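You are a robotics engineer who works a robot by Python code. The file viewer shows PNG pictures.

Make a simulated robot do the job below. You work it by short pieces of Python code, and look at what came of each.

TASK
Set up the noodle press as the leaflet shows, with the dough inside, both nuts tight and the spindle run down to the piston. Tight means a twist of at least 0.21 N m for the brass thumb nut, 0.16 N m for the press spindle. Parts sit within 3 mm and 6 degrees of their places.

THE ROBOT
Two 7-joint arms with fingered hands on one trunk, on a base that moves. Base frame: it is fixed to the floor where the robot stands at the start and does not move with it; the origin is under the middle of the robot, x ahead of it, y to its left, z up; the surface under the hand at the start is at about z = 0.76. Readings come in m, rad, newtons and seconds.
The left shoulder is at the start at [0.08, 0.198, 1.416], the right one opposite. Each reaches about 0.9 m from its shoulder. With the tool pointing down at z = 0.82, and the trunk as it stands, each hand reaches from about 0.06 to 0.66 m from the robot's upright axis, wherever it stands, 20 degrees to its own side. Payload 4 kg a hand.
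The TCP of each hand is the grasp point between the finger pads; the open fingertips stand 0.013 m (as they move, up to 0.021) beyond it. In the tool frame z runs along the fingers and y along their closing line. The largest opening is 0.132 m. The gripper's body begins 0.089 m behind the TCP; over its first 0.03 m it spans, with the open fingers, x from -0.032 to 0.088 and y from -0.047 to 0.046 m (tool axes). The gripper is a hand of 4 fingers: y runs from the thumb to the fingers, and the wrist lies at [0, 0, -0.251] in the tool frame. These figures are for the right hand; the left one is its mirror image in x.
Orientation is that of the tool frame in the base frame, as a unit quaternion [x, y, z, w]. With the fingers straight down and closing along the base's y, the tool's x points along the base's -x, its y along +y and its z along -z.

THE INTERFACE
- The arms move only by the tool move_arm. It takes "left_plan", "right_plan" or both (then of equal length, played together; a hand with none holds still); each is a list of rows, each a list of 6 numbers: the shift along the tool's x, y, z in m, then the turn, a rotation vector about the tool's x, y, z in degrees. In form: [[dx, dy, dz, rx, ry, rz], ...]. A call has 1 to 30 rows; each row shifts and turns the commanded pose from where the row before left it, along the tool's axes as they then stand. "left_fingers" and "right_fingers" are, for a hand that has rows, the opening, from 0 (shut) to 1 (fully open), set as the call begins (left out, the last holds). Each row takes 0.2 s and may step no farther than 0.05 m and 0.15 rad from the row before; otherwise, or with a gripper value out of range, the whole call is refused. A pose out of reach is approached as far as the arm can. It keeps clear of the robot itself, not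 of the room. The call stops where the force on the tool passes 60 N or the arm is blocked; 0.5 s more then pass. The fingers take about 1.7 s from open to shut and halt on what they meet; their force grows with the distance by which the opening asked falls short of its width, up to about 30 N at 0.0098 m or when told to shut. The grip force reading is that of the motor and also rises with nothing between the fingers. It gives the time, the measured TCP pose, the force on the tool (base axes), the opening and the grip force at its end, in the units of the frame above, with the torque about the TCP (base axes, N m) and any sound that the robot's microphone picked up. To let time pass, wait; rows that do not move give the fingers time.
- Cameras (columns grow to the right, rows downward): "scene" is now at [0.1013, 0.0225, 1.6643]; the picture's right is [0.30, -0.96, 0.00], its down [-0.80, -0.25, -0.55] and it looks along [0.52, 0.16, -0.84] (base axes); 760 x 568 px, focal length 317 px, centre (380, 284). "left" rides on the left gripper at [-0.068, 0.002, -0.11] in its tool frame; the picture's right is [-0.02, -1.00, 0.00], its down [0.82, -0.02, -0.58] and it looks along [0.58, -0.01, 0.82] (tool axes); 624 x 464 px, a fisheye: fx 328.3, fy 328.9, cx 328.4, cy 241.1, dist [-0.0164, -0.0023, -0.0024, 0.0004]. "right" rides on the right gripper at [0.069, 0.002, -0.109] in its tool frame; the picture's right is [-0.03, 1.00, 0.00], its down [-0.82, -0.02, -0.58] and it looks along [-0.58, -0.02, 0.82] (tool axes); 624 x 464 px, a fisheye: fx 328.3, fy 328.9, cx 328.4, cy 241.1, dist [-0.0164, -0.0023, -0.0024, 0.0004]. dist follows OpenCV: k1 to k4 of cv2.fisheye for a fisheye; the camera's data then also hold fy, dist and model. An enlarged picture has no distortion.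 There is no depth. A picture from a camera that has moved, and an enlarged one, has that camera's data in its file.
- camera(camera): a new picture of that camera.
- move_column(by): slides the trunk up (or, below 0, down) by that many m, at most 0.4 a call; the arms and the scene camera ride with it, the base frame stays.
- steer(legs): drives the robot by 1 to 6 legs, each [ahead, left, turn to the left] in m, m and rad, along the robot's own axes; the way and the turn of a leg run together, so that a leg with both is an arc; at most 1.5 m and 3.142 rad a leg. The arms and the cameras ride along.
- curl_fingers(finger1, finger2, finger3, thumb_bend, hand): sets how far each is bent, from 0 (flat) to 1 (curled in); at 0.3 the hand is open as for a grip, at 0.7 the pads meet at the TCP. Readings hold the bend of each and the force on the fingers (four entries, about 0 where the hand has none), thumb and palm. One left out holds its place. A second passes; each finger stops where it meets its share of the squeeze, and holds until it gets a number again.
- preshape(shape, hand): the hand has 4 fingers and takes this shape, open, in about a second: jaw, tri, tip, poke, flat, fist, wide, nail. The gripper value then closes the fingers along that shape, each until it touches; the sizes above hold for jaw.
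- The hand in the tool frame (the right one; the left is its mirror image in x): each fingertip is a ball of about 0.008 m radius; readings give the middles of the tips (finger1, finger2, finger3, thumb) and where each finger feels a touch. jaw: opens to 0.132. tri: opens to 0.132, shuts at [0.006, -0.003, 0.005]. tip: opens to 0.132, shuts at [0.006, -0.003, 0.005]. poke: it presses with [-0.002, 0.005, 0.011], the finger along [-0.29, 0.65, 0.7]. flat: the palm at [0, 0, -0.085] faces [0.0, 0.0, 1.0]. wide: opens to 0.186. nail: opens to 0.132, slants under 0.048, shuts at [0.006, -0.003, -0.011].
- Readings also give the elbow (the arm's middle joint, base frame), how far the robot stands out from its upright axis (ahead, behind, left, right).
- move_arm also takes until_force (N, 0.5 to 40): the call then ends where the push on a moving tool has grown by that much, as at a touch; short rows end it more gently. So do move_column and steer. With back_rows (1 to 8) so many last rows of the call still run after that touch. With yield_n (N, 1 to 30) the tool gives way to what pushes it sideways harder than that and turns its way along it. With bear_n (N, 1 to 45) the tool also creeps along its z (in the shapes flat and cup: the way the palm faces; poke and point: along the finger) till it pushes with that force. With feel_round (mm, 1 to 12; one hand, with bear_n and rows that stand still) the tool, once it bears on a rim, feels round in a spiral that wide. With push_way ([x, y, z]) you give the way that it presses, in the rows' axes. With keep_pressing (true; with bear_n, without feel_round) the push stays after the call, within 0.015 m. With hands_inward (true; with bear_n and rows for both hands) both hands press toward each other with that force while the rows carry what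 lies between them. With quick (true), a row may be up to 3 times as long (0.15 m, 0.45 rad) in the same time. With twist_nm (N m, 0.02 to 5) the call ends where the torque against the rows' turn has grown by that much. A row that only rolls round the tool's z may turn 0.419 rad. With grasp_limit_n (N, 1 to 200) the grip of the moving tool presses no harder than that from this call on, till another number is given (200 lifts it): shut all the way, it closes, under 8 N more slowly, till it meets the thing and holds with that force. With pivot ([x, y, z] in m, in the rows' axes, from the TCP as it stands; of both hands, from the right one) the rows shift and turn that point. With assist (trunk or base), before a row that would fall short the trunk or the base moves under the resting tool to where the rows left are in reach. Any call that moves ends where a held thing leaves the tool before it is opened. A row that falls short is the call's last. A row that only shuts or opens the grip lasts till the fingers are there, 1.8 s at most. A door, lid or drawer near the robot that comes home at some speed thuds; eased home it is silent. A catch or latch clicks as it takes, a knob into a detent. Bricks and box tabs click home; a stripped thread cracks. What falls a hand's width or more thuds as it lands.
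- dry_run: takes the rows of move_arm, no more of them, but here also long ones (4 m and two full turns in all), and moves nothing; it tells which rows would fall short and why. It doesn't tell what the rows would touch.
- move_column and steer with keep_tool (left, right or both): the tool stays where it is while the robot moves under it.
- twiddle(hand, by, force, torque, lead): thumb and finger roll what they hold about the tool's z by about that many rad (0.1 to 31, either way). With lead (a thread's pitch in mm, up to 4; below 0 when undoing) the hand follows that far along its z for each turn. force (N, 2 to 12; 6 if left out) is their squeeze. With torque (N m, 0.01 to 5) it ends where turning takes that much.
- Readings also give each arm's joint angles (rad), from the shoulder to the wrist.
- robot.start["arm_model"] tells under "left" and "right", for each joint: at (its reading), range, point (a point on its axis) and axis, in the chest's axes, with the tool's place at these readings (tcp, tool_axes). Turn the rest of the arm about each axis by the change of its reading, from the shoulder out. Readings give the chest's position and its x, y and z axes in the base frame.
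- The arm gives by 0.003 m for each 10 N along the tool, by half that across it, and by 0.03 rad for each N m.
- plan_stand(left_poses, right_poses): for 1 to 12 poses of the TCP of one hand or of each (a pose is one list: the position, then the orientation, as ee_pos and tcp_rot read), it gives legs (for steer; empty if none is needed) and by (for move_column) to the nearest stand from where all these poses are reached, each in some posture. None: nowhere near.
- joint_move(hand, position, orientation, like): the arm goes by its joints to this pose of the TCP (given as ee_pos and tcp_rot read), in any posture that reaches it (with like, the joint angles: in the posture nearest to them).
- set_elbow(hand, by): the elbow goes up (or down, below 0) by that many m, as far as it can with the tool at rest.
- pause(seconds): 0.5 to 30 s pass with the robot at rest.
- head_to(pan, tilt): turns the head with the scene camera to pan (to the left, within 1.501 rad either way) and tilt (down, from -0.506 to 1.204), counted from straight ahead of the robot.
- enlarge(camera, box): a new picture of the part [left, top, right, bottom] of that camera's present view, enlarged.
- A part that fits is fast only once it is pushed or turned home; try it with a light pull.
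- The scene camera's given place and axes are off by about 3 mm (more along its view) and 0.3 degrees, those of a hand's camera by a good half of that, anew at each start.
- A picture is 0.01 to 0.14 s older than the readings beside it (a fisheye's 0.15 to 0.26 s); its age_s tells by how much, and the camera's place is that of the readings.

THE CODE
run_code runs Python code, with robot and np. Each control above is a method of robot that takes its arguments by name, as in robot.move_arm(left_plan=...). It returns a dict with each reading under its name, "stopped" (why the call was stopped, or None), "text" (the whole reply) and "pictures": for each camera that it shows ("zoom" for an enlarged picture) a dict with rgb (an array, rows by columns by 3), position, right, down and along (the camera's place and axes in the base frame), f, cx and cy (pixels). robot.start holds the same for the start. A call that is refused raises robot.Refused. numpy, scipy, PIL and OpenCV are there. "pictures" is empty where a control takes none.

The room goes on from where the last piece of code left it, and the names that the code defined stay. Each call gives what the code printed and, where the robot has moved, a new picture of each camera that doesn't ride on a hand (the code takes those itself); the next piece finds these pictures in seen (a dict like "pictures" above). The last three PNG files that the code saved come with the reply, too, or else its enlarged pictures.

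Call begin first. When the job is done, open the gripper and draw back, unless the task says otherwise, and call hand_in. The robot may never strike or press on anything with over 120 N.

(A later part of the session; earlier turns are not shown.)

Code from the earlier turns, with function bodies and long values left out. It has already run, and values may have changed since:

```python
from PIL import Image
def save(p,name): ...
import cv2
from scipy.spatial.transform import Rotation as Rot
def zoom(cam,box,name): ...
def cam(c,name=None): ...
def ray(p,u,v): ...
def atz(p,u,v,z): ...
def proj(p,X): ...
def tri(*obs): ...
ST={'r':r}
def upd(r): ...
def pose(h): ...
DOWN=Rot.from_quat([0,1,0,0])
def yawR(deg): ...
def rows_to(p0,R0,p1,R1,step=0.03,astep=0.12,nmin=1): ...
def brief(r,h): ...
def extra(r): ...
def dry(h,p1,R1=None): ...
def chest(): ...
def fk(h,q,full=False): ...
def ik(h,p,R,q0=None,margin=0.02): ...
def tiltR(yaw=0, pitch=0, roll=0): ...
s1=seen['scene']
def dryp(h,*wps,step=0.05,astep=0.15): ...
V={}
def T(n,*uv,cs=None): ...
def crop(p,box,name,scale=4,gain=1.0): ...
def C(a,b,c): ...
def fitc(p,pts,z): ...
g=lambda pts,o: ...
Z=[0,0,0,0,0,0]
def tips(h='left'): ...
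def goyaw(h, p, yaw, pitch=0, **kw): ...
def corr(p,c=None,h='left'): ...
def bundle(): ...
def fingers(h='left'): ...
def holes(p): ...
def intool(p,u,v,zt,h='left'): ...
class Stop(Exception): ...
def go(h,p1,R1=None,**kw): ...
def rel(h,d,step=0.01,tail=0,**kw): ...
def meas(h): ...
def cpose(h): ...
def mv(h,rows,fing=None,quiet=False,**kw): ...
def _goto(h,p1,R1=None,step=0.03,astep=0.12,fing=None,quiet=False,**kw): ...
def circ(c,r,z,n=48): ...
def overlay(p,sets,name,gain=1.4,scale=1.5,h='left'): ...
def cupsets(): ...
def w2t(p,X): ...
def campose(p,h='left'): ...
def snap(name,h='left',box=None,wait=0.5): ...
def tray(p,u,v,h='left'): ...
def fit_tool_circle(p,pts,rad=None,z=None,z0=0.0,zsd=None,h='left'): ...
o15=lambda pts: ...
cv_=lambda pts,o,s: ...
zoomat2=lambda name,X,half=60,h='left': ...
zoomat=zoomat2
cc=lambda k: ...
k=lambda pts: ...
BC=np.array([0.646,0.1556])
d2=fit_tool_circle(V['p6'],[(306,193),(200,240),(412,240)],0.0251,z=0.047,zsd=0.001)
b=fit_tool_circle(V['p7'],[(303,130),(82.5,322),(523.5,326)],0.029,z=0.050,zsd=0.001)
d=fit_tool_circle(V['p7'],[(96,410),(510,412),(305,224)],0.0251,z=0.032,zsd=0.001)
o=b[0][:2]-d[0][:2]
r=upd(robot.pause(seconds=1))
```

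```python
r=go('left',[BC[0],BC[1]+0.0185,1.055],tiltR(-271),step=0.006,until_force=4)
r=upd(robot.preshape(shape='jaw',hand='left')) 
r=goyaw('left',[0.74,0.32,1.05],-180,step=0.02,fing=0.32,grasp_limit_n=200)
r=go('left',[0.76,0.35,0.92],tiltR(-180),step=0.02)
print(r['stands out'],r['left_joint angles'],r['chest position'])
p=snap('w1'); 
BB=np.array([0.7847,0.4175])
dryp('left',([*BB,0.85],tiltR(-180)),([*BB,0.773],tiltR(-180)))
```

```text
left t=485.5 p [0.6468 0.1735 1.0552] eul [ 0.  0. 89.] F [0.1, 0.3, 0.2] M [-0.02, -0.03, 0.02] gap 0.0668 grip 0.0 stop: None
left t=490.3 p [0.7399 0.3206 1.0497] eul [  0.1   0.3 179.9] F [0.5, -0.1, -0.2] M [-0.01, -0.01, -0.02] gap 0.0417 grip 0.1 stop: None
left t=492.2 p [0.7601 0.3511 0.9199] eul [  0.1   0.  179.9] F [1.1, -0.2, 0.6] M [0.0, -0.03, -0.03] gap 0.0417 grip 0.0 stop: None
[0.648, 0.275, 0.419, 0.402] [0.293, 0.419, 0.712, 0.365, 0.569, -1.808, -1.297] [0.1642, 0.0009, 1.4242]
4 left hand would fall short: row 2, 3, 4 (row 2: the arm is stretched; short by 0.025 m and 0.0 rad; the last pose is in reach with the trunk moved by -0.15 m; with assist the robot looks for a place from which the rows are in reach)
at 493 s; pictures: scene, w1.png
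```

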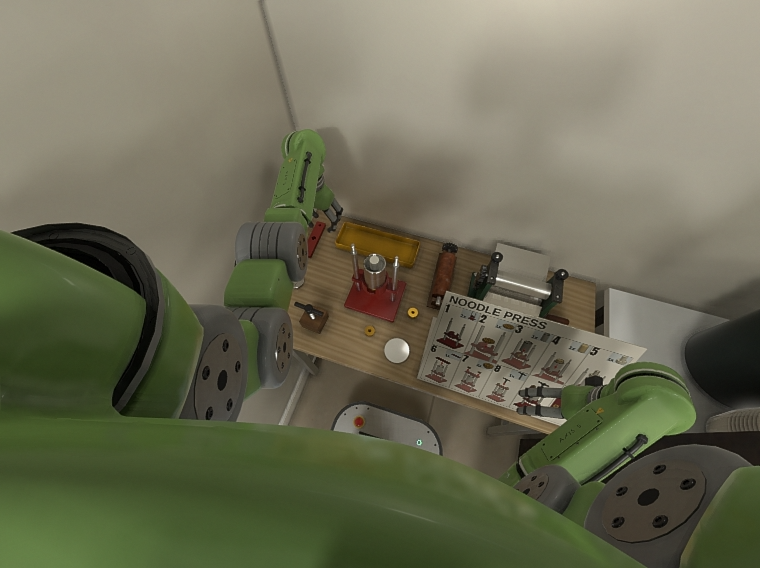

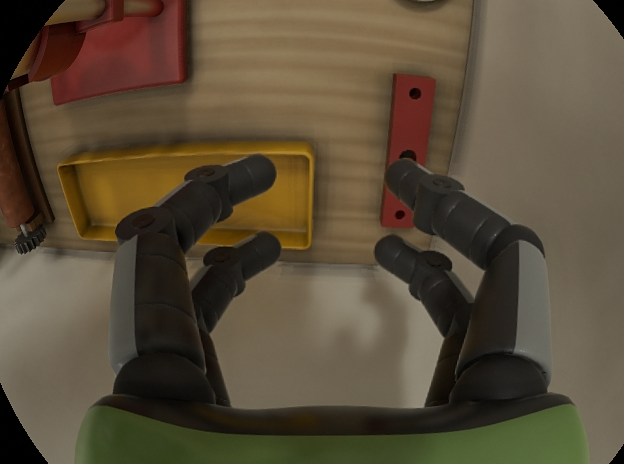

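```python
def enh(p,box,s=3):
    im=np.asarray(p['rgb'])[box[1]:box[3],box[0]:box[2]].astype(float).mean(2)
    lo,hi=np.percentile(im,[2,98]); im=np.clip((im-lo)/(hi-lo),0,1)*255
    return cv2.resize(im.astype('uint8'),None,fx=s,fy=s,interpolation=cv2.INTER_CUBIC)
Image.fromarray(np.vstack([np.hstack([enh(V['v2'],[110,0,270,120]),enh(V['v3'],[40,0,200,120])]),np.hstack([enh(V['b1'],[0,170,160,290]),enh(V['bar2'],[460,0,620,120])])])).save('a.png')
for k in ('v2','v3','b1','bar2'): print(k,cc(k)['position'])
```

```text
v2 [0.747  0.3122 1.2006]
v3 [0.6957 0.1532 1.2114]
b1 [0.5218 0.2799 1.0937]
bar2 [0.7623 0.4341 1.0127]
at 493 s; pictures: a.png
```

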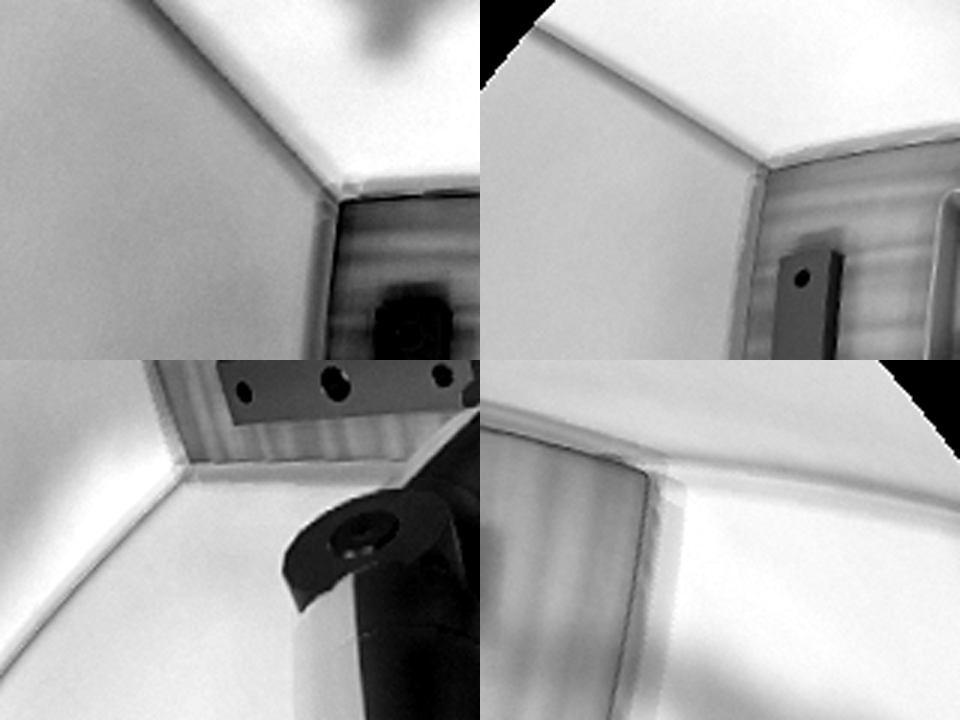

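```python
obs=[('v2',110+168/3,20/3),('v2',110+260/3,120/3),('v3',40+(560-480)/3,40/3),('v3',40+(660-480)/3,100/3),('b1',20/3,170+(655-360)/3),('b1',100/3,170+(565-360)/3),('bar2',460+(800-480)/3,(476-360)/3),('bar2',460+(940-480)/3,(503-360)/3)]
A=[];b=[]
for k,u,v in obs:
    o,d=ray(cc(k),u,v); n=np.array([-d[1],d[0]]);n/=np.linalg.norm(n);A.append(n);b.append(n@o[:2]); print(k,np.degrees(np.arctan2(d[1],d[0])))
A=np.array(A);b=np.array(b);x=np.linalg.lstsq(A,b,rcond=None)[0];print(x,(A@x-b)*1000)
```

```text
v2 41.53554766458407
v2 41.749083993344
v3 54.23814570250424
v3 54.2771837721027
b1 25.001945084664467
b1 25.039389093502777
bar2 11.42200620277618
bar2 11.482122039853625
[0.9207 0.4662] [ 0.0959 -0.7692  0.3305  0.0679  0.2919  0.0042  0.0852 -0.0843]
at 493 s; pictures: none, as the robot has not moved
```

```python
def prof(p,X0,ys,z):
    uv=proj(p,[[X0,y,z] for y in ys]); im=np.asarray(p['rgb']).astype(np.float32).mean(2)
    return cv2.remap(im,uv[:,0].astype(np.float32)[None],uv[:,1].astype(np.float32)[None],cv2.INTER_LINEAR)[0]
ys=np.arange(0.44,0.54,0.0025)
print(np.round(ys,4))
for nm,p,X0 in (('b2',cc('b2'),0.14),('b3',cc('b3'),0.10),('L0',cc('L0'),0.0),('v1',cc('v1'),0.1),('scene',s1,0.2)):
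    print(nm,p['position'],prof(p,X0,ys,0).astype(int))
```

```text
[0.44   0.4425 0.445  0.4475 0.45   0.4525 0.455  0.4575 0.46   0.4625 0.465  0.4675 0.47   0.4725 0.475  0.4775 0.48   0.4825 0.485  0.4875 0.49   0.4925
 0.495  0.4975 0.5    0.5025 0.505  0.5075 0.51   0.5125 0.515  0.5175 0.52   0.5225 0.525  0.5275 0.53   0.5325 0.535  0.5375 0.54  ]
b2 [0.522  0.2798 1.0937] [  0   0   0   0   0 121 119 118 114 107 103  97 100 122 138 145 147 148 150 161 163 163 178 169 147 138 110 119 124 124 123 123 123 121 122 122 120 120 120
 120 119]
b3 [0.4849 0.3339 1.0114] [0 0 0 0 0 0 0 0 0 0 0 0 0 0 0 0 0 0 0 0 0 0 0 0 0 0 0 0 0 0 0 0 0 0 0 0 0 0 0 0 0]
L0 [0.5449 0.2927 1.1141] [142 139 137 135 135 134 132 130 127 126 123 121 120 126 134 144 150 154 153 158 168 175 180 183 178 168 152 139 130 128 129 129 129 130 130 130 130 130 131
 131 130]
v1 [0.6161 0.3132 1.201 ] [112 112 112 112 112 112 112 111 111 110 109 109 110 109 108 107 107 107 106 105 104 104 105 106 106 106 105 105 105 104 104 104 104 104 104 104 104 104 104
 104 104]
scene [ 0.1008 -0.0209  1.6844] [ 85  84  83  83  82  81  78  75  72  69  64  71  80  88  92  94  94  94  96  96  97 107 113 111 110 110 107 103  98  89  80  79  81  86  87  87  87  87  87
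  87  88]
at 493 s; pictures: none, as the robot has not moved
```

```python
print('tray corner near-left',tri((cc('w1'),312,144),(cc('v2'),305,158),(cc('bar2'),345,168),(cc('v1'),308,65)))
print('tray corner far-left',tri((cc('w1'),311,248),(cc('v2'),307,88),(cc('v1'),311,4)))
print('steel die',tri((cc('v1'),247.5,177),(cc('v2'),248,272),(cc('bar2'),150,79)))
snap('w2',box=[200,40,460,280]);
```

```text
tray corner near-left (array([0.7774, 0.3375, 0.7717]), [1.79, 1.36, 1.79, 1.88])
tray corner far-left (array([0.8679, 0.3371, 0.7903]), [1.24, 0.66, 1.59])
steel die (array([0.6221, 0.4165, 0.7662]), [0.18, 0.52, 0.37])
at 493 s; pictures: scene, w2.png
```

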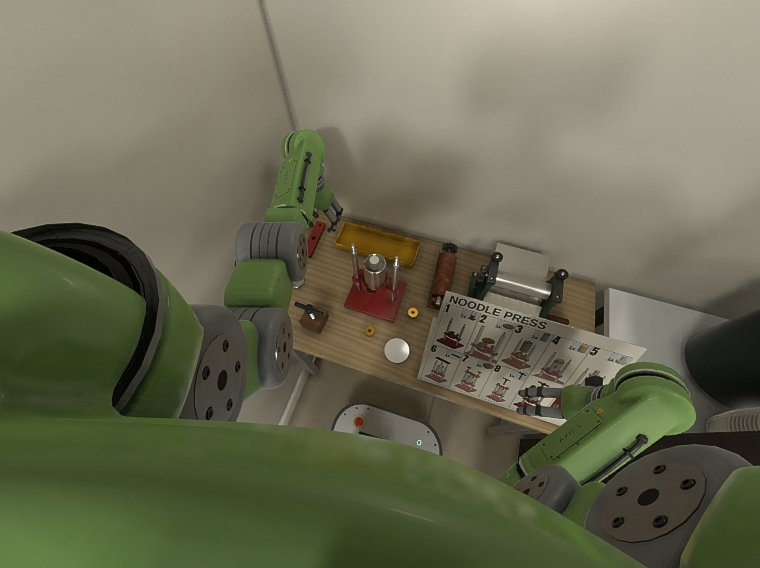

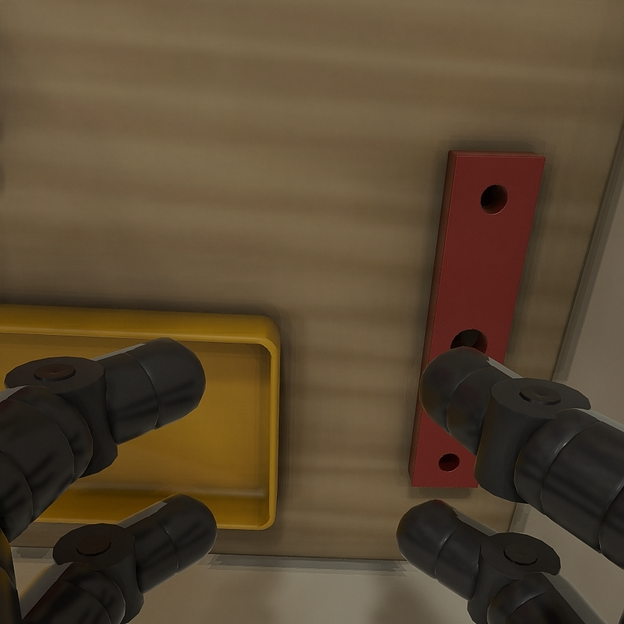

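```python
print(meas('right'),ST['r']['right_joint angles'])
dryp('right',([0.385,-0.32,0.86],DOWN),([0.33,-0.32,0.80],DOWN))
dryp('right',([0.385,-0.30,0.86],DOWN),([0.33,-0.28,0.80],DOWN))
dryp('right',([0.385,-0.30,0.86],DOWN),([0.34,-0.25,0.80],DOWN))
for t in ([0.33,-0.32,0.80],[0.34,-0.25,0.80]):
    q,e=ik('right',np.array(t),DOWN); print(q,e); print(fk('right',q,True)[2])
```

```text
(array([ 0.4205, -0.3203,  0.9497]), Rotation.from_matrix(array([[-1.   ,  0.006, -0.002],
                            [ 0.006,  1.   ,  0.006],
                            [ 0.002,  0.006, -1.   ]]))) [0.609, -0.126, -0.384, 2.564, 1.864, 2.847, -0.316]
4 right hand would fall short: row 2, 3, 4 (row 2: the arm would meet the robot's body; short by 0.027 m and 0.0 rad; no clear posture reaches the last pose from here; it does with the base 0.1 m ahead and 0.0 to the left; it does with the tool turned by [0.0, 0.262, 0.0] rad about the base axes; with assist the robot looks for a place from which the rows are in reach)
4 right hand would fall short: row 2, 3, 4 (row 2: the arm would meet the robot's body; short by 0.04 m and 0.0 rad; no clear posture reaches the last pose from here; it does with the base 0.1 m ahead and 0.0 to the left; it does with the tool turned by [0.262, 0.0, 0.0] rad about the base axes; with assist the robot looks for a place from which the rows are in reach)
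4 right hand would fall short: row 2, 3, 4 (row 2: the arm would meet the robot's body; short by 0.04 m and 0.0 rad; no clear posture reaches the last pose from here; it does with the base 0.1 m ahead and 0.0 to the left; it does with the tool turned by [-0.262, 0.0, 0.0] rad about the base axes; with assist the robot looks for a place from which the rows are in reach)
[ 0.9331 -0.3473 -0.4222  2.2306  2.5968  1.7592  0.0921] 3.281026111832829e-06
[[ 0.2398 -0.1986  1.5243]
 [ 0.2399 -0.1986  1.4242]
 [ 0.206  -0.1525  1.2663]
 [ 0.1522 -0.0792  1.1207]
 [ 0.2075 -0.1541  1.0741]
 [ 0.33   -0.32    1.0514]
 [ 0.3299 -0.32    0.9814]]
[ 0.4758 -0.4975 -0.3506  2.2487  2.632   1.6791  0.5847] 4.8442464671505705e-06
[[ 0.2398 -0.1986  1.5243]
 [ 0.2399 -0.1986  1.4242]
 [ 0.1688 -0.1617  1.2766]
 [ 0.0783 -0.1146  1.1385]
 [ 0.1583 -0.156   1.0865]
 [ 0.34   -0.25    1.0514]
 [ 0.3399 -0.25    0.9814]]
at 493 s; pictures: scene
```

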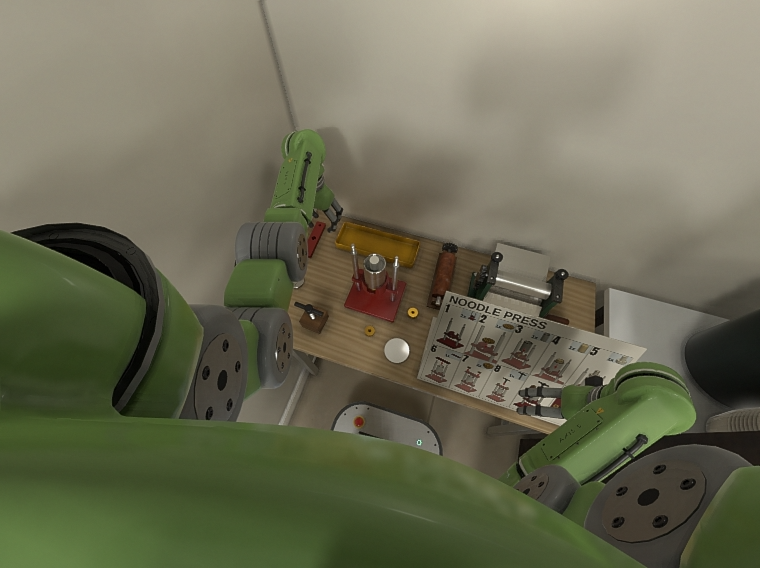

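```python
for t in ([0.37,-0.40,0.93],[0.35,-0.425,0.93],[0.36,-0.43,0.95],[0.34,-0.44,0.95]):
    print(t); dryp('right',(t,DOWN),step=0.025)
```

```text
[0.37, -0.4, 0.93]
4 every row is in reach
[0.35, -0.425, 0.93]
6 every row is in reach
[0.36, -0.43, 0.95]
6 every row is in reach
[0.34, -0.44, 0.95]
6 every row is in reach
at 493 s; pictures: scene
```

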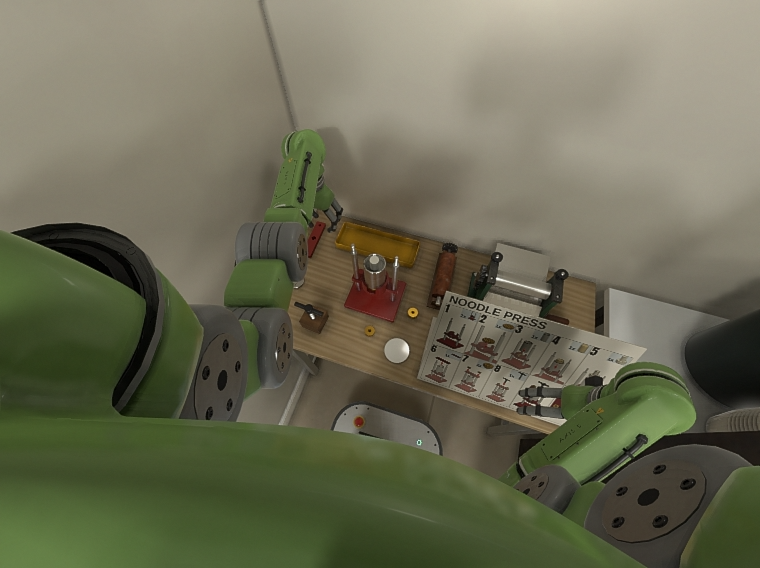

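```python
r=go('right',[0.355,-0.42,0.94],DOWN,step=0.012,fing=0.3); print(r['stands out'])
r=upd(robot.head_to(pan=-0.8,tilt=1.1)); cam('scene','a.png')
cam('right','b.png')
r=upd(robot.head_to(pan=0.3,tilt=1.1))
```

```text
right t=495.6 p [ 0.354  -0.4195  0.941 ] eul [ 0.1 -0.2  0.2] F [-0.4, -0.2, 0.1] M [-0.02, -0.01, 0.02] gap 0.0399 grip 0.0 stop: None
[0.647, 0.275, 0.418, 0.486]
at 499 s; pictures: scene, a.png, b.png
```

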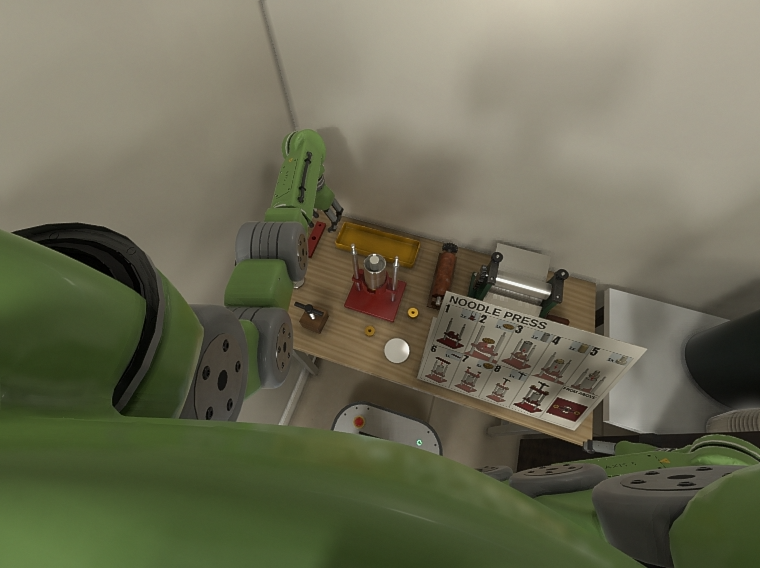

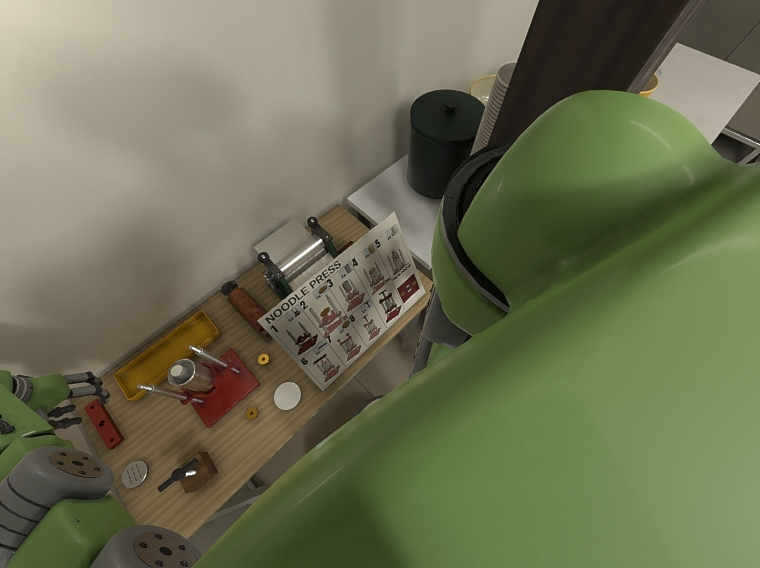

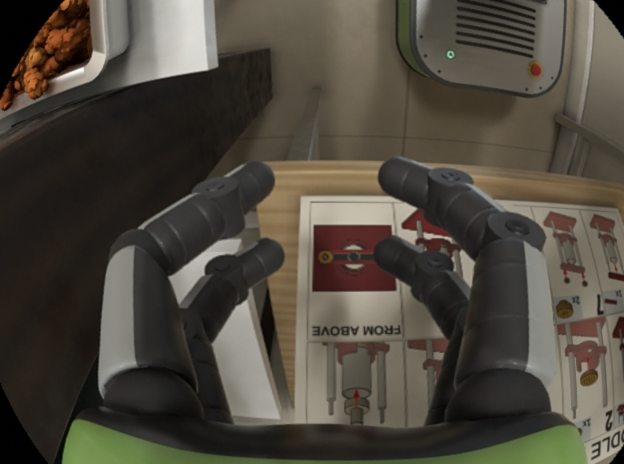

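```python
pr=cam('right')
print(tri((pr,217,67),(s1,520,370)))
print([atz(pr,u,v,z) for z in (0.7,0.8,0.9) for u,v in [(217,67),(214,2)]])
```

```text
(array([ 0.2986, -0.502 ,  0.8003]), [1.41, 1.41])
[array([ 0.3053, -0.5351,  0.7   ]), array([ 0.231 , -0.5327,  0.7   ]), array([ 0.2997, -0.5012,  0.8   ]), array([ 0.2466, -0.4994,  0.8   ]), array([ 0.294 , -0.4673,  0.9   ]), array([ 0.2622, -0.4662,  0.9   ])]
at 499 s; pictures: none, as the robot has not moved
```

```python
r=go('right',[0.363,-0.405,0.945],DOWN,step=0.006); print(r['stands out'])
r=upd(robot.move_column(by=-0.14,keep_tool='left')); brief(r,'left'); brief(r,'right'); extra(r); print(r['chest position'],r['left_joint angles'],r['stands out'])
def leanR(yaw,roll): return Rot.from_euler('x',roll,degrees=True)*tiltR(yaw)
RK=leanR(-90,13); print(RK.apply([0,0,1]),RK.apply([1,0,0]))
tipw=np.array([0.7847,0.4455,0.7712])
Prk=tipw-RK.apply([0.018,0,0.005]); print(Prk)
dryp('left',([0.785,0.38,0.88],RK),(Prk+[0,0,0.03],RK),(Prk,RK),(Prk+[-0.045,-0.048,0],RK))
```

```text
right t=500.0 p [ 0.3617 -0.4051  0.9474] eul [-0.1 -0.1  0.3] F [-0.4, 0.0, 0.4] M [0.0, -0.02, -0.01] gap 0.0402 grip 0.1 stop: None
[0.647, 0.275, 0.419, 0.471]
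left t=502.6 p [0.7594 0.3502 0.9208] eul [   0.     0.1 -180. ] F [-0.9, -0.2, -0.9] M [0.03, 0.01, 0.0] gap 0.0417 grip 0.2 stop: None
right t=502.6 p [ 0.363  -0.4054  0.8074] eul [-0.  -0.1  0.2] F [0.3, 0.2, 0.6] M [-0.04, 0.01, -0.01] gap 0.0402 grip 0.1 stop: None
[0.1636, 0.0008, 1.2857] [0.291, 0.363, 1.105, 0.3, 0.784, -2.206, -1.08] [0.653, 0.275, 0.418, 0.472]
[ 0.      0.225  -0.9744] [-0.      0.9744  0.225 ]
[0.7847 0.4268 0.772 ]
16 every row is in reach
at 503 s; pictures: scene
```

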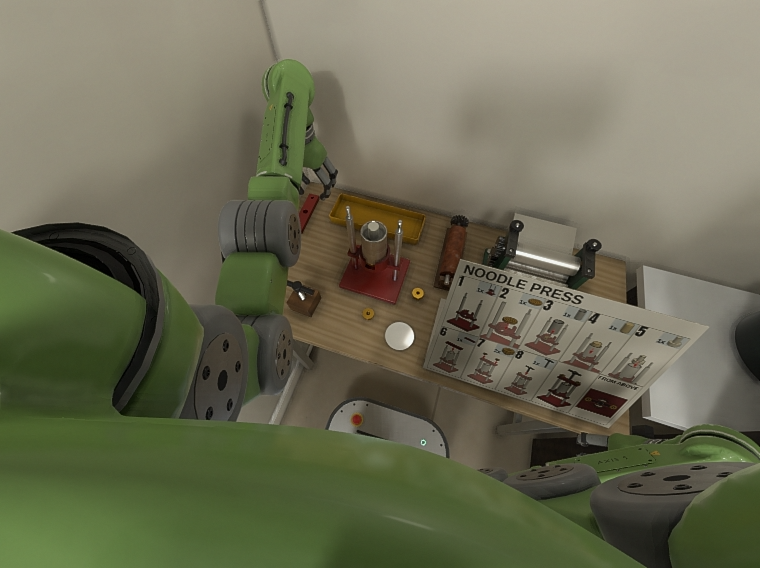

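```python
r=go('left',[0.775,0.37,0.89],RK,step=0.015,fing=0.5); ST['yawleft']=-90
r=upd(robot.curl_fingers(finger1=0.0,thumb_bend=0.0,hand='left')); r=upd(robot.pause(seconds=2.5)); fingers()
r=go('left',[0.7847,0.40,0.83],RK,step=0.008,until_force=3)
print(r['stands out'],r['left_elbow'])
snap('k1')
```

```text
left t=506.2 p [0.7738 0.3703 0.8908] eul [ -0.1  12.7 -89.8] F [-0.4, 0.3, -0.7] M [-0.03, 0.02, 0.0] gap 0.0653 grip 0.0 stop: None
 forces [0.1, 0.0, 0.0, 0.0, 0.0, 0.1] bend [0.0, 0.5, 0.5, 0.23] tips [[-0.0179, 0.1036, -0.0137], [0.0182, 0.0417, 0.0046], [0.0172, -0.0407, 0.0049], [-0.0176, -0.0984, -0.0099]] touch None
left t=513.1 p [0.7851 0.4001 0.8301] eul [ -0.2  12.8 -89.9] F [0.0, -0.3, 0.1] M [-0.01, 0.03, 0.01] gap 0.1871 grip 0.0 stop: None
[0.736, 0.275, 0.432, 0.471] [0.4896, 0.2672, 1.1225]
at 514 s; pictures: scene, k1.png
```

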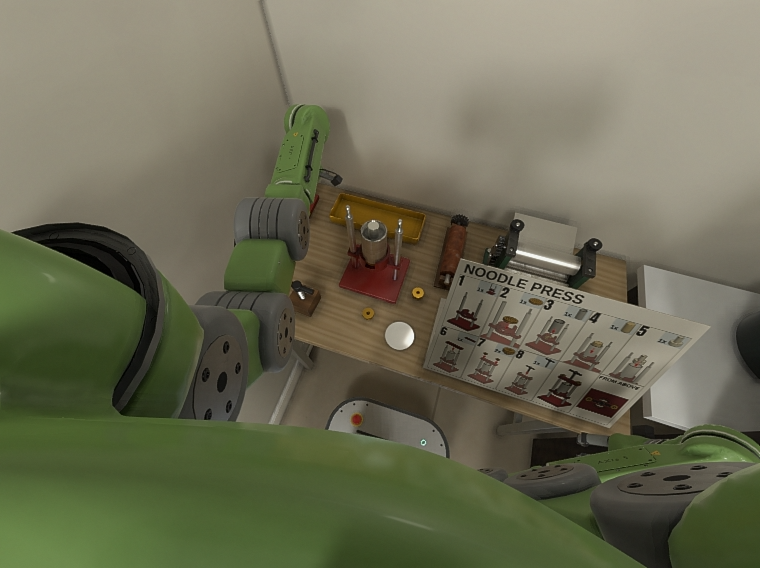

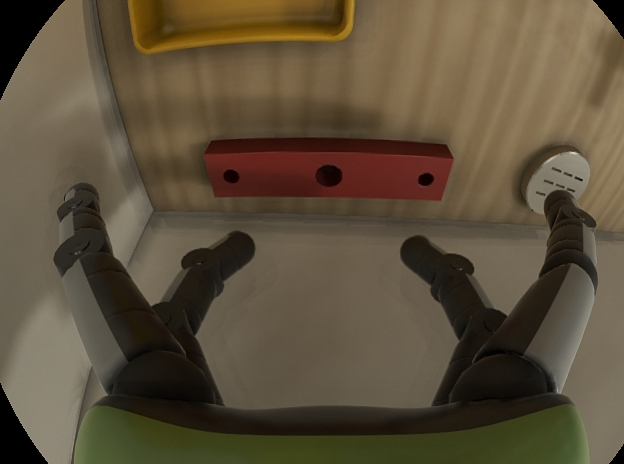

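```python
r=go('left',Prk+[0,-0.001,0.02],RK,step=0.004,until_force=2.5); print(r['stands out'])
snap('a')
r=_goto('left',Prk+[0,-0.001,0.0],RK,step=0.002,until_force=2.5); fingers()
snap('k2')
```

```text
left t=516.5 p [0.7847 0.4265 0.7915] eul [  0.1  13.4 -89.9] F [0.3, 1.3, -0.1] M [0.01, 0.01, 0.0] gap 0.1871 grip 0.1 stop: None
[0.737, 0.275, 0.457, 0.471]
left t=519.4 p [0.7836 0.4263 0.7721] eul [  0.1  13.4 -89.8] F [-0.3, 0.2, 0.9] M [0.01, 0.0, 0.02] gap 0.1871 grip 0.0 stop: None
 forces [0.0, 0.0, 0.1, 0.0, 0.0, 0.1] bend [0.0, 0.5, 0.5, 0.23] tips [[-0.0179, 0.1036, -0.0137], [0.0182, 0.0417, 0.0046], [0.0172, -0.0407, 0.0049], [-0.0176, -0.0984, -0.0099]] touch None
at 520 s; pictures: scene, a.png, k2.png
```

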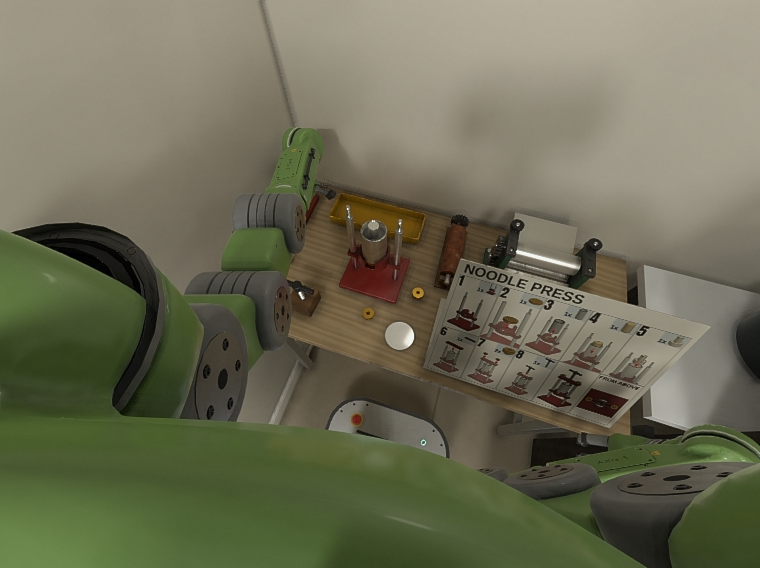

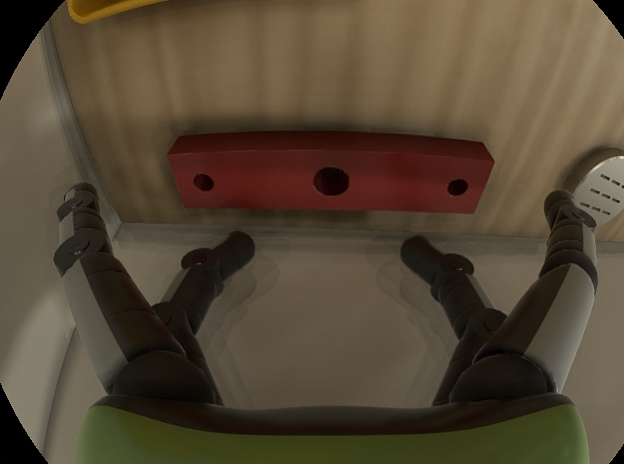

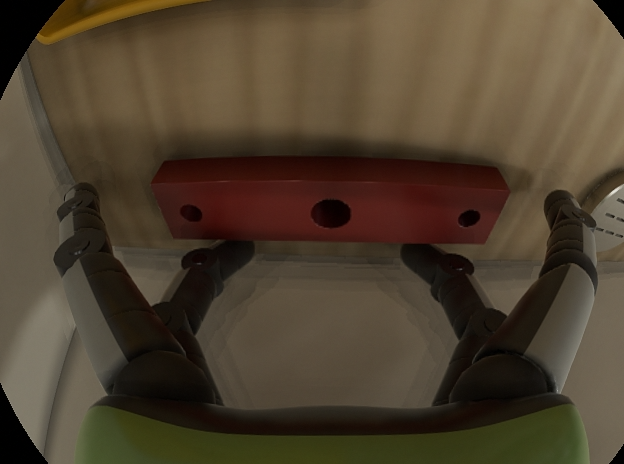

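```python
r=go('left',Prk+[0,-0.010,0.0],RK,step=0.002,until_force=12); fingers()
r=go('left',Prk+[-0.022,-0.032,0.0],RK,step=0.002,until_force=12); fingers()
snap('a')
r=go('left',Prk+[-0.044,-0.054,0.0],RK,step=0.002,until_force=12); fingers()
snap('k3')
```

```text
left t=521.3 p [0.7842 0.4174 0.7724] eul [  0.1  12.9 -90. ] F [-0.3, 2.0, 0.5] M [-0.01, 0.02, 0.02] gap 0.1871 grip 0.5 stop: None
 forces [0.0, 0.8, 1.0, 0.1, 0.0, 0.1] bend [0.0, 0.5, 0.5, 0.23] tips [[-0.0179, 0.1036, -0.0137], [0.0188, 0.0409, 0.0063], [0.0172, -0.0407, 0.0049], [-0.0176, -0.0984, -0.0099]] touch [None, [0.0108, 0.0454, -0.0011], [0.0109, -0.0451, -0.0012], None]
left t=524.8 p [0.7622 0.3959 0.7717] eul [  0.2  12.9 -90. ] F [0.1, 1.0, 0.7] M [0.02, 0.0, 0.04] gap 0.1871 grip 0.9 stop: None
 forces [0.0, 1.2, 0.5, 0.1, 0.0, 0.0] bend [0.0, 0.49, 0.5, 0.23] tips [[-0.0179, 0.1036, -0.0137], [0.0173, 0.0418, 0.005], [0.0172, -0.0407, 0.0049], [-0.0176, -0.0984, -0.0099]] touch [None, [0.0123, 0.0454, -0.0012], [0.0113, -0.046, -0.0015], None]
left t=529.4 p [0.7388 0.3704 0.7709] eul [  0.   13.  -89.8] F [-0.2, 1.6, -0.1] M [0.0, -0.04, 0.04] gap 0.1871 grip 0.5 stop: stopped in row 16 (left hand): the held thing left the tool; the commanded pose is now the measured one
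   > stopped in row 16 (left hand): the held thing left the tool; the commanded pose is now the measured one
Traceback (most recent call last):
  File "code98", line 5, in <module>
    r=go('left',Prk+[-0.044,-0.054,0.0],RK,step=0.002,until_force=12); fingers()
  File "code34", line 6, in go
    if r['stopped'] or 'out of reach' in r['text']: raise Stop(r['stopped'] or 'reach')
                                                    ^^^^^^^^^^^^^^^^^^^^^^^^^^^^^^^^^^^
Stop: stopped in row 16 (left hand): the held thing left the tool; the commanded pose is now the measured one
at 529 s; pictures: scene, a.png
```

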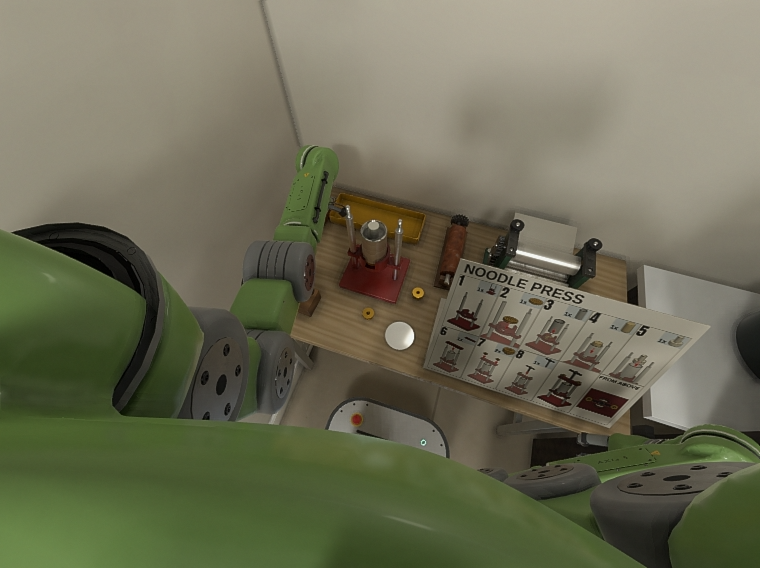

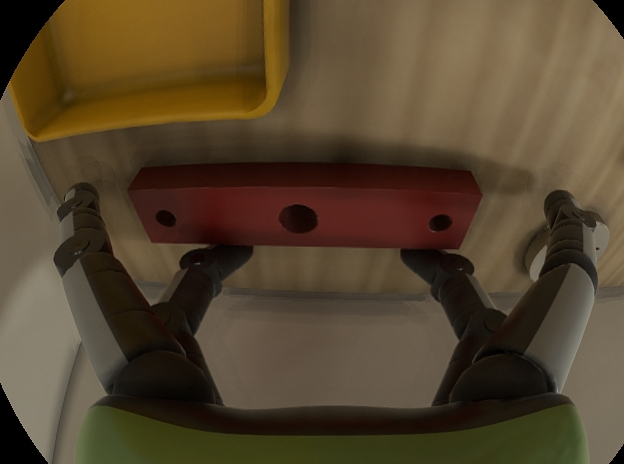

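```python
fingers(); snap('k3')
r=go('left',[0.74,0.376,0.773],RK,step=0.002,until_force=4)
r=go('left',[0.74,0.37,0.85],RK,step=0.008,until_force=4)
snap('k4')
```

```text
forces [0.1, 1.3, 0.2, 0.0, 0.0, 0.0] bend [0.0, 0.49, 0.5, 0.23] tips [[-0.0179, 0.1036, -0.0137], [0.0173, 0.0418, 0.005], [0.0172, -0.0407, 0.0049], [-0.0176, -0.0984, -0.0099]] touch [None, [0.012, 0.0475, -0.0022], None, None]
left t=531.2 p [0.7409 0.3767 0.7736] eul [  0.1  12.9 -89.9] F [-0.6, 0.2, 0.1] M [-0.01, 0.01, 0.02] gap 0.1871 grip 0.1 stop: None
left t=534.7 p [0.7409 0.3701 0.8507] eul [  0.3  12.9 -89.9] F [0.0, 0.7, 0.0] M [0.01, 0.01, -0.01] gap 0.1871 grip 0.1 stop: None
at 535 s; pictures: scene, k3.png, k4.png
```

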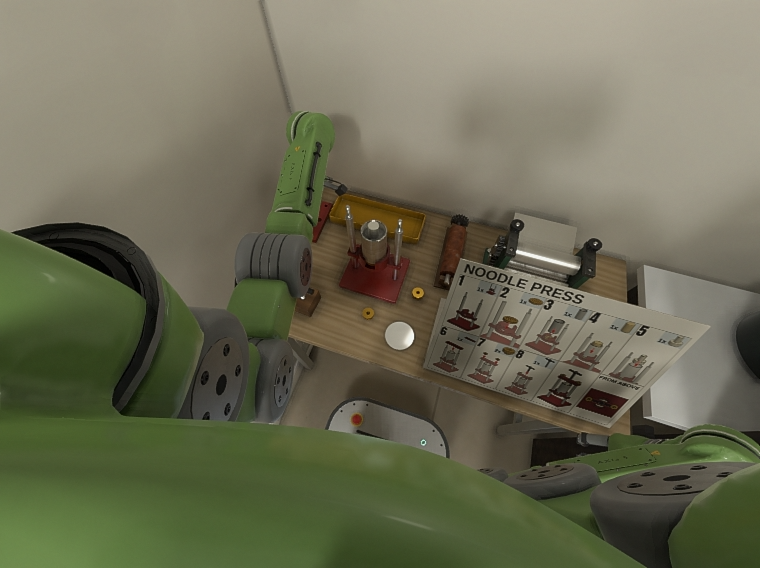

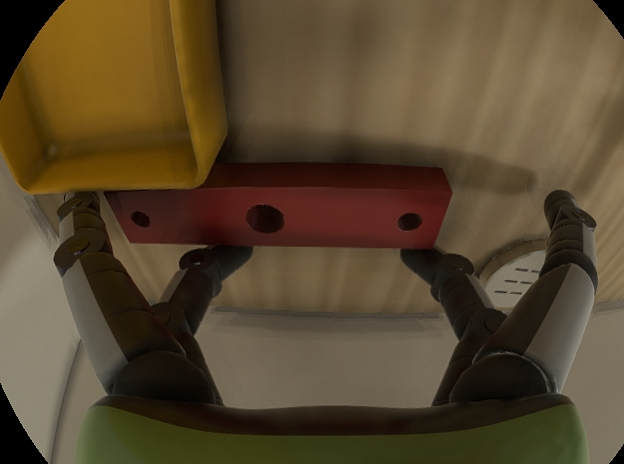

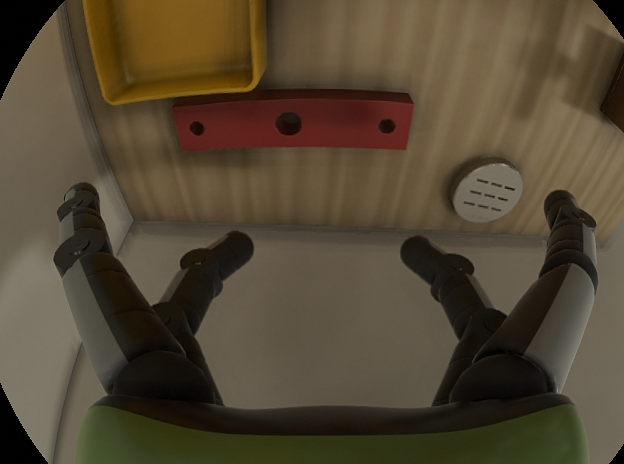

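```python
H=[atz(cc('k4'),u,v,0.7752) for u,v in [(387,126),(288.5,124),(197,128)]]; print(H)
r=go('left',[0.73,0.355,0.90],tiltR(-90),step=0.015)
r=upd(robot.preshape(shape='jaw',hand='left')); r=mv('left',[Z]*3,0.36); r=upd(robot.pause(seconds=1)); fingers()
r=goyaw('left',[0.73,0.355,0.88],-180,step=0.02)
print(r['stands out'])
zoomat('k5',[0.766,0.365,0.775],100)
```

```text
[array([0.7079, 0.3663, 0.7752]), array([0.7647, 0.3668, 0.7752]), array([0.8212, 0.3669, 0.7752])]
left t=536.4 p [0.7286 0.3561 0.9013] eul [ -0.1   0.1 -90. ] F [0.1, 0.3, 0.1] M [-0.01, 0.0, 0.02] gap 0.1871 grip 0.0 stop: None
left t=539.7 p [0.7307 0.356  0.9008] eul [ -0.2   0.  -90. ] F [0.7, 0.6, -0.7] M [0.01, -0.03, 0.01] gap 0.0463 grip 0.0 stop: None
 forces [0.0, 0.0, 0.0, 0.0, 0.0, 0.1] bend [0.56, 0.56, 0.56, 0.56] tips [[-0.0185, 0.0319, 0.0046], [0.0181, 0.0311, 0.0045], [0.0182, -0.0319, 0.0054], [-0.0183, -0.0326, 0.0048]] touch None
left t=543.9 p [0.7305 0.3566 0.8788] eul [  0.1  -0.1 179.4] F [-0.3, -0.4, 0.5] M [-0.01, 0.0, 0.0] gap 0.0467 grip 0.1 stop: None
[0.626, 0.275, 0.425, 0.471]
at 544 s; pictures: scene, tmp.png, k5.png
```

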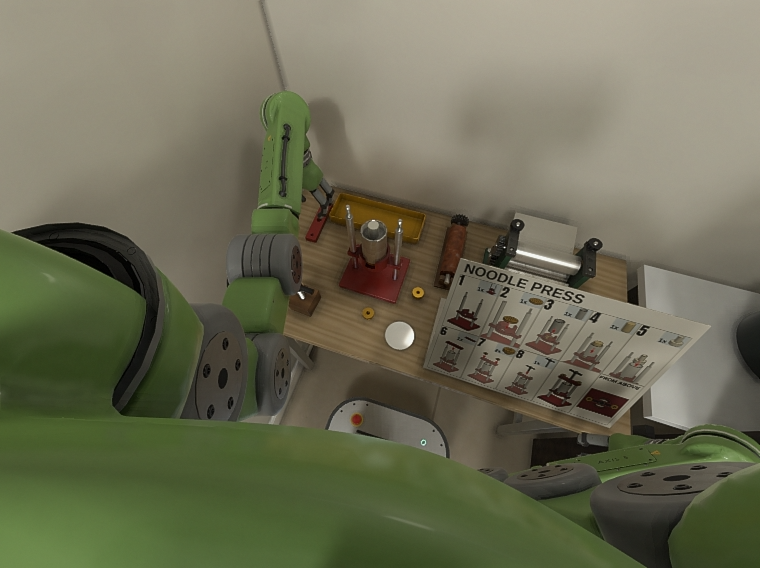

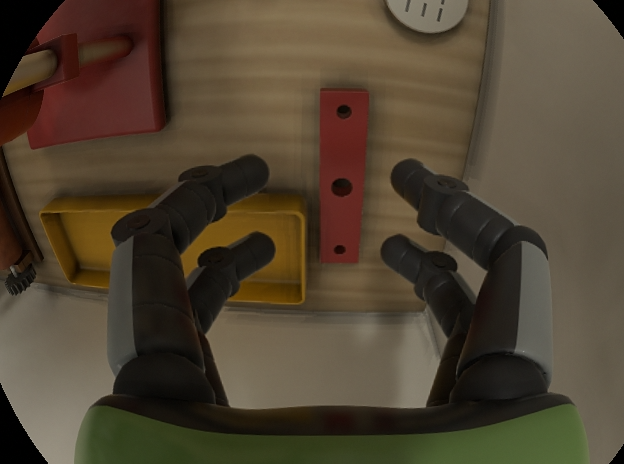

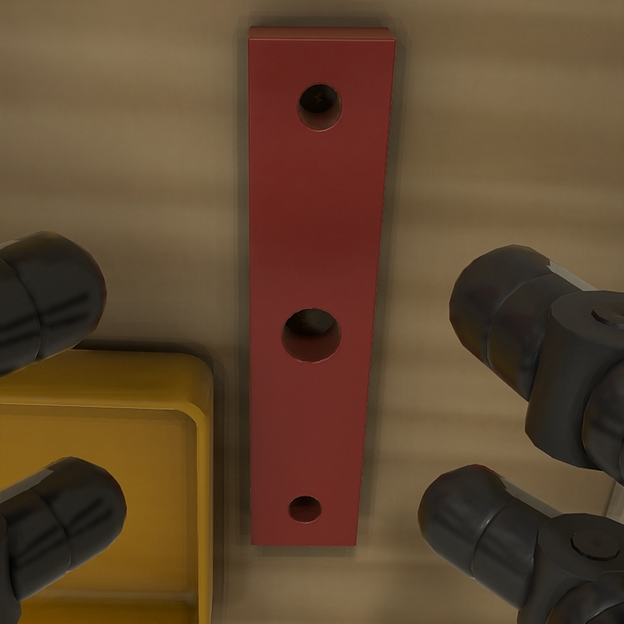

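```python
H=[atz(cc('k5'),u,v,0.7752) for u,v in [(320,107),(311.5,335),(305,509)]]; print(H)
r=go('left',[0.732,0.3667,0.795],tiltR(-180),step=0.008,until_force=3)
r=go('left',[0.732,0.3667,0.7765],tiltR(-180),step=0.003,until_force=3)
r=mv('left',[Z]*8,0.0,grasp_limit_n=8); fingers()
r=_goto('left',[0.69,0.3667,0.7765],tiltR(-180),step=0.003,until_force=10); fingers()
r=mv('left',[Z]*4,0.36)
r=go('left',[0.7225,0.3667,0.777],tiltR(-180),step=0.004,until_force=3)
snap('k6',box=[200,70,460,330])
```

```text
[array([0.7088, 0.3652, 0.7752]), array([0.7649, 0.3656, 0.7752]), array([0.8212, 0.366 , 0.7752])]
left t=548.3 p [0.7322 0.367  0.7943] eul [   0.     0.1 -179.9] F [-0.1, -0.6, 1.1] M [-0.02, 0.01, 0.0] gap 0.0467 grip 0.1 stop: None
left t=550.2 p [0.7311 0.366  0.7765] eul [   0.     0.2 -179.8] F [-0.2, 0.1, -0.5] M [0.01, 0.02, 0.04] gap 0.0467 grip 0.1 stop: None
left t=553.4 p [0.7309 0.3657 0.776 ] eul [   0.     0.2 -179.8] F [0.5, -1.3, -0.3] M [-0.02, 0.02, 0.01] gap 0.0282 grip 8.0 stop: None
 forces [7.2, 6.7, 6.5, 0.0, 6.8, 0.0] bend [0.61, 0.61, 0.62, 0.62] tips [[-0.0179, 0.0236, 0.0051], [0.0183, 0.0231, 0.0047], [0.0182, -0.0212, 0.0051], [-0.0183, -0.0202, 0.0047]] touch [[-0.0184, 0.0169, 0.0052], [0.0175, 0.0167, 0.0051], [0.0174, -0.0149, 0.0048], [-0.0184, -0.0151, 0.0051]]
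left t=556.6 p [0.6912 0.3675 0.7756] eul [   0.     0.2 -179.8] F [-0.1, 0.0, -0.6] M [0.02, -0.02, -0.01] gap 0.0282 grip 7.9 stop: None
 forces [7.3, 6.8, 6.9, 0.1, 7.2, 0.0] bend [0.61, 0.61, 0.62, 0.62] tips [[-0.0179, 0.0236, 0.0051], [0.0183, 0.0231, 0.0047], [0.0182, -0.0212, 0.0051], [-0.0183, -0.0202, 0.0047]] touch [[-0.0179, 0.0165, 0.004], [0.0181, 0.0173, 0.0057], [0.018, -0.0155, 0.0045], [-0.0181, -0.0154, 0.0051]]
left t=558.6 p [0.6912 0.3676 0.776 ] eul [   0.     0.2 -179.8] F [0.7, 0.3, -0.5] M [-0.01, 0.02, 0.01] gap 0.0467 grip 0.1 stop: None
left t=560.7 p [0.7227 0.3656 0.7774] eul [  0.1  -0.1 179.9] F [0.1, 0.0, 0.1] M [0.0, -0.04, 0.01] gap 0.0467 grip 0.1 stop: None
at 561 s; pictures: scene, k6.png
```

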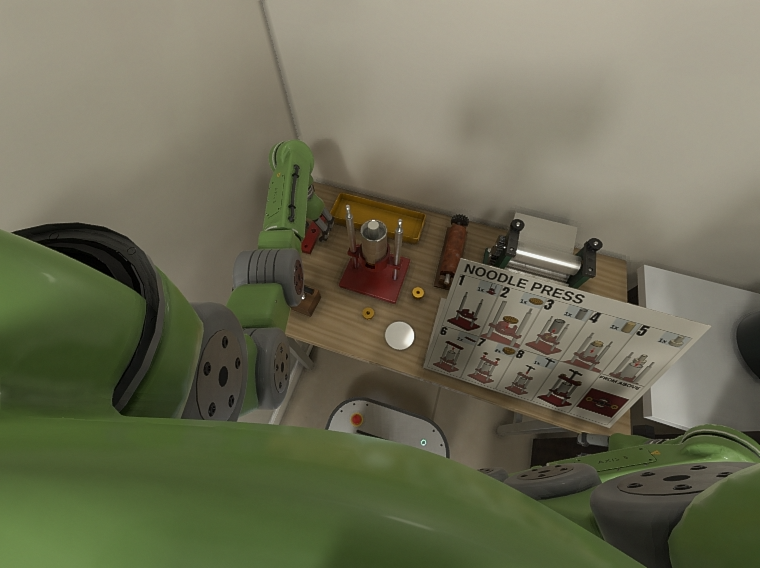

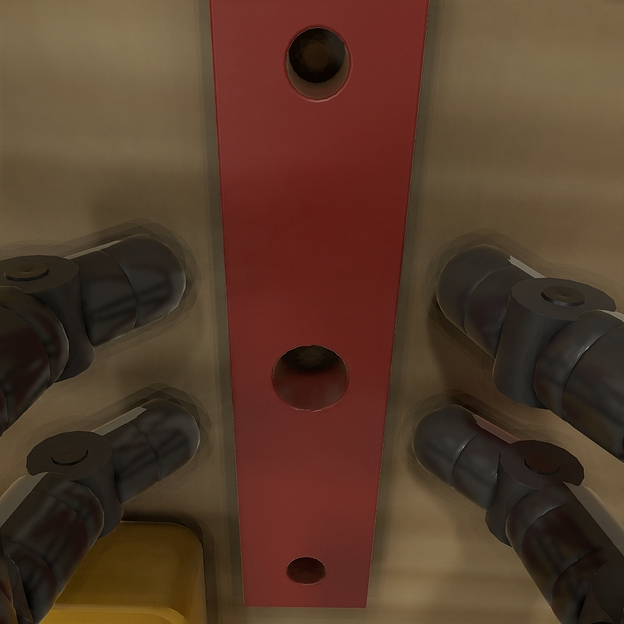

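```python
H=[intool(V['k6'],u,v,0.002) for u,v in [(318.5,63),(310.5,378),(306.5,570.5)]]; print(H)
r=rel('left',[H[1][0],H[1][1],0.0015],0.001,tail=1)
r=mv('left',[Z]*8,0.0,grasp_limit_n=8)
r=mv('left',[Z]*4,0.0,grasp_limit_n=18); fingers()
snap('a',box=[200,70,460,330])
r=rel('left',[0,0,-0.008],0.002,tail=3); fingers()
r=mv('left',[[0,0,-0.012,0,0,0],Z,[0,0,0.012,0,0,0],Z,[0.006,0,0,0,0,0],[-0.006,0,0,0,0,0],Z,Z]); fingers()
snap('k7',box=[200,70,460,330])
```

```text
[array([-0.056 ,  0.0002,  0.002 ]), array([0.0003, 0.    , 0.002 ]), array([ 0.0568, -0.0004,  0.002 ])]
left t=561.9 p [0.7226 0.3662 0.7754] eul [  0.1  -0.1 180. ] F [-0.3, -0.2, 0.3] M [0.02, -0.01, 0.0] gap 0.0467 grip 0.1 stop: None
left t=564.3 p [0.7225 0.3666 0.775 ] eul [  0.1  -0.1 180. ] F [0.2, 0.7, 0.0] M [0.0, -0.01, 0.03] gap 0.028 grip 7.9 stop: None
left t=565.2 p [0.723  0.3656 0.7755] eul [  0.1  -0.1 180. ] F [0.4, 0.5, 0.6] M [0.04, 0.0, 0.03] gap 0.0272 grip 18.2 stop: None
 forces [15.4, 15.6, 16.0, 0.1, 15.9, 0.0] bend [0.62, 0.62, 0.62, 0.62] tips [[-0.0186, 0.021, 0.005], [0.0187, 0.021, 0.005], [0.0179, -0.0207, 0.006], [-0.0181, -0.0208, 0.0055]] touch [[-0.0179, 0.0161, 0.0046], [0.0174, 0.0155, 0.0052], [0.0181, -0.0161, 0.0045], [-0.018, -0.0165, 0.0046]]
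left t=567.2 p [0.7235 0.3661 0.7831] eul [  0.1  -0.1 180. ] F [-0.4, -0.3, -4.1] M [0.0, -0.01, 0.0] gap 0.0272 grip 18.1 stop: None
 forces [15.6, 15.8, 16.0, 0.0, 15.6, 0.0] bend [0.62, 0.62, 0.62, 0.62] tips [[-0.0186, 0.021, 0.005], [0.0187, 0.021, 0.005], [0.0179, -0.0207, 0.006], [-0.0181, -0.0208, 0.0055]] touch [[-0.0182, 0.0169, 0.0055], [0.0184, 0.0167, 0.0051], [0.018, -0.0165, 0.0055], [-0.018, -0.0151, 0.0052]]
left t=568.9 p [0.7215 0.3661 0.783 ] eul [  0.1  -0.1 180. ] F [-0.8, 0.2, -5.1] M [0.03, -0.02, 0.0] gap 0.0272 grip 18.3 stop: None
 forces [15.5, 15.8, 15.9, 0.0, 15.6, 0.0] bend [0.62, 0.62, 0.62, 0.62] tips [[-0.0186, 0.021, 0.005], [0.0187, 0.021, 0.005], [0.0179, -0.0207, 0.006], [-0.0181, -0.0208, 0.0055]] touch [[-0.0175, 0.0158, 0.0053], [0.0183, 0.0165, 0.0047], [0.0179, -0.0169, 0.0043], [-0.018, -0.0161, 0.0051]]
at 569 s; pictures: scene, a.png, k7.png
```

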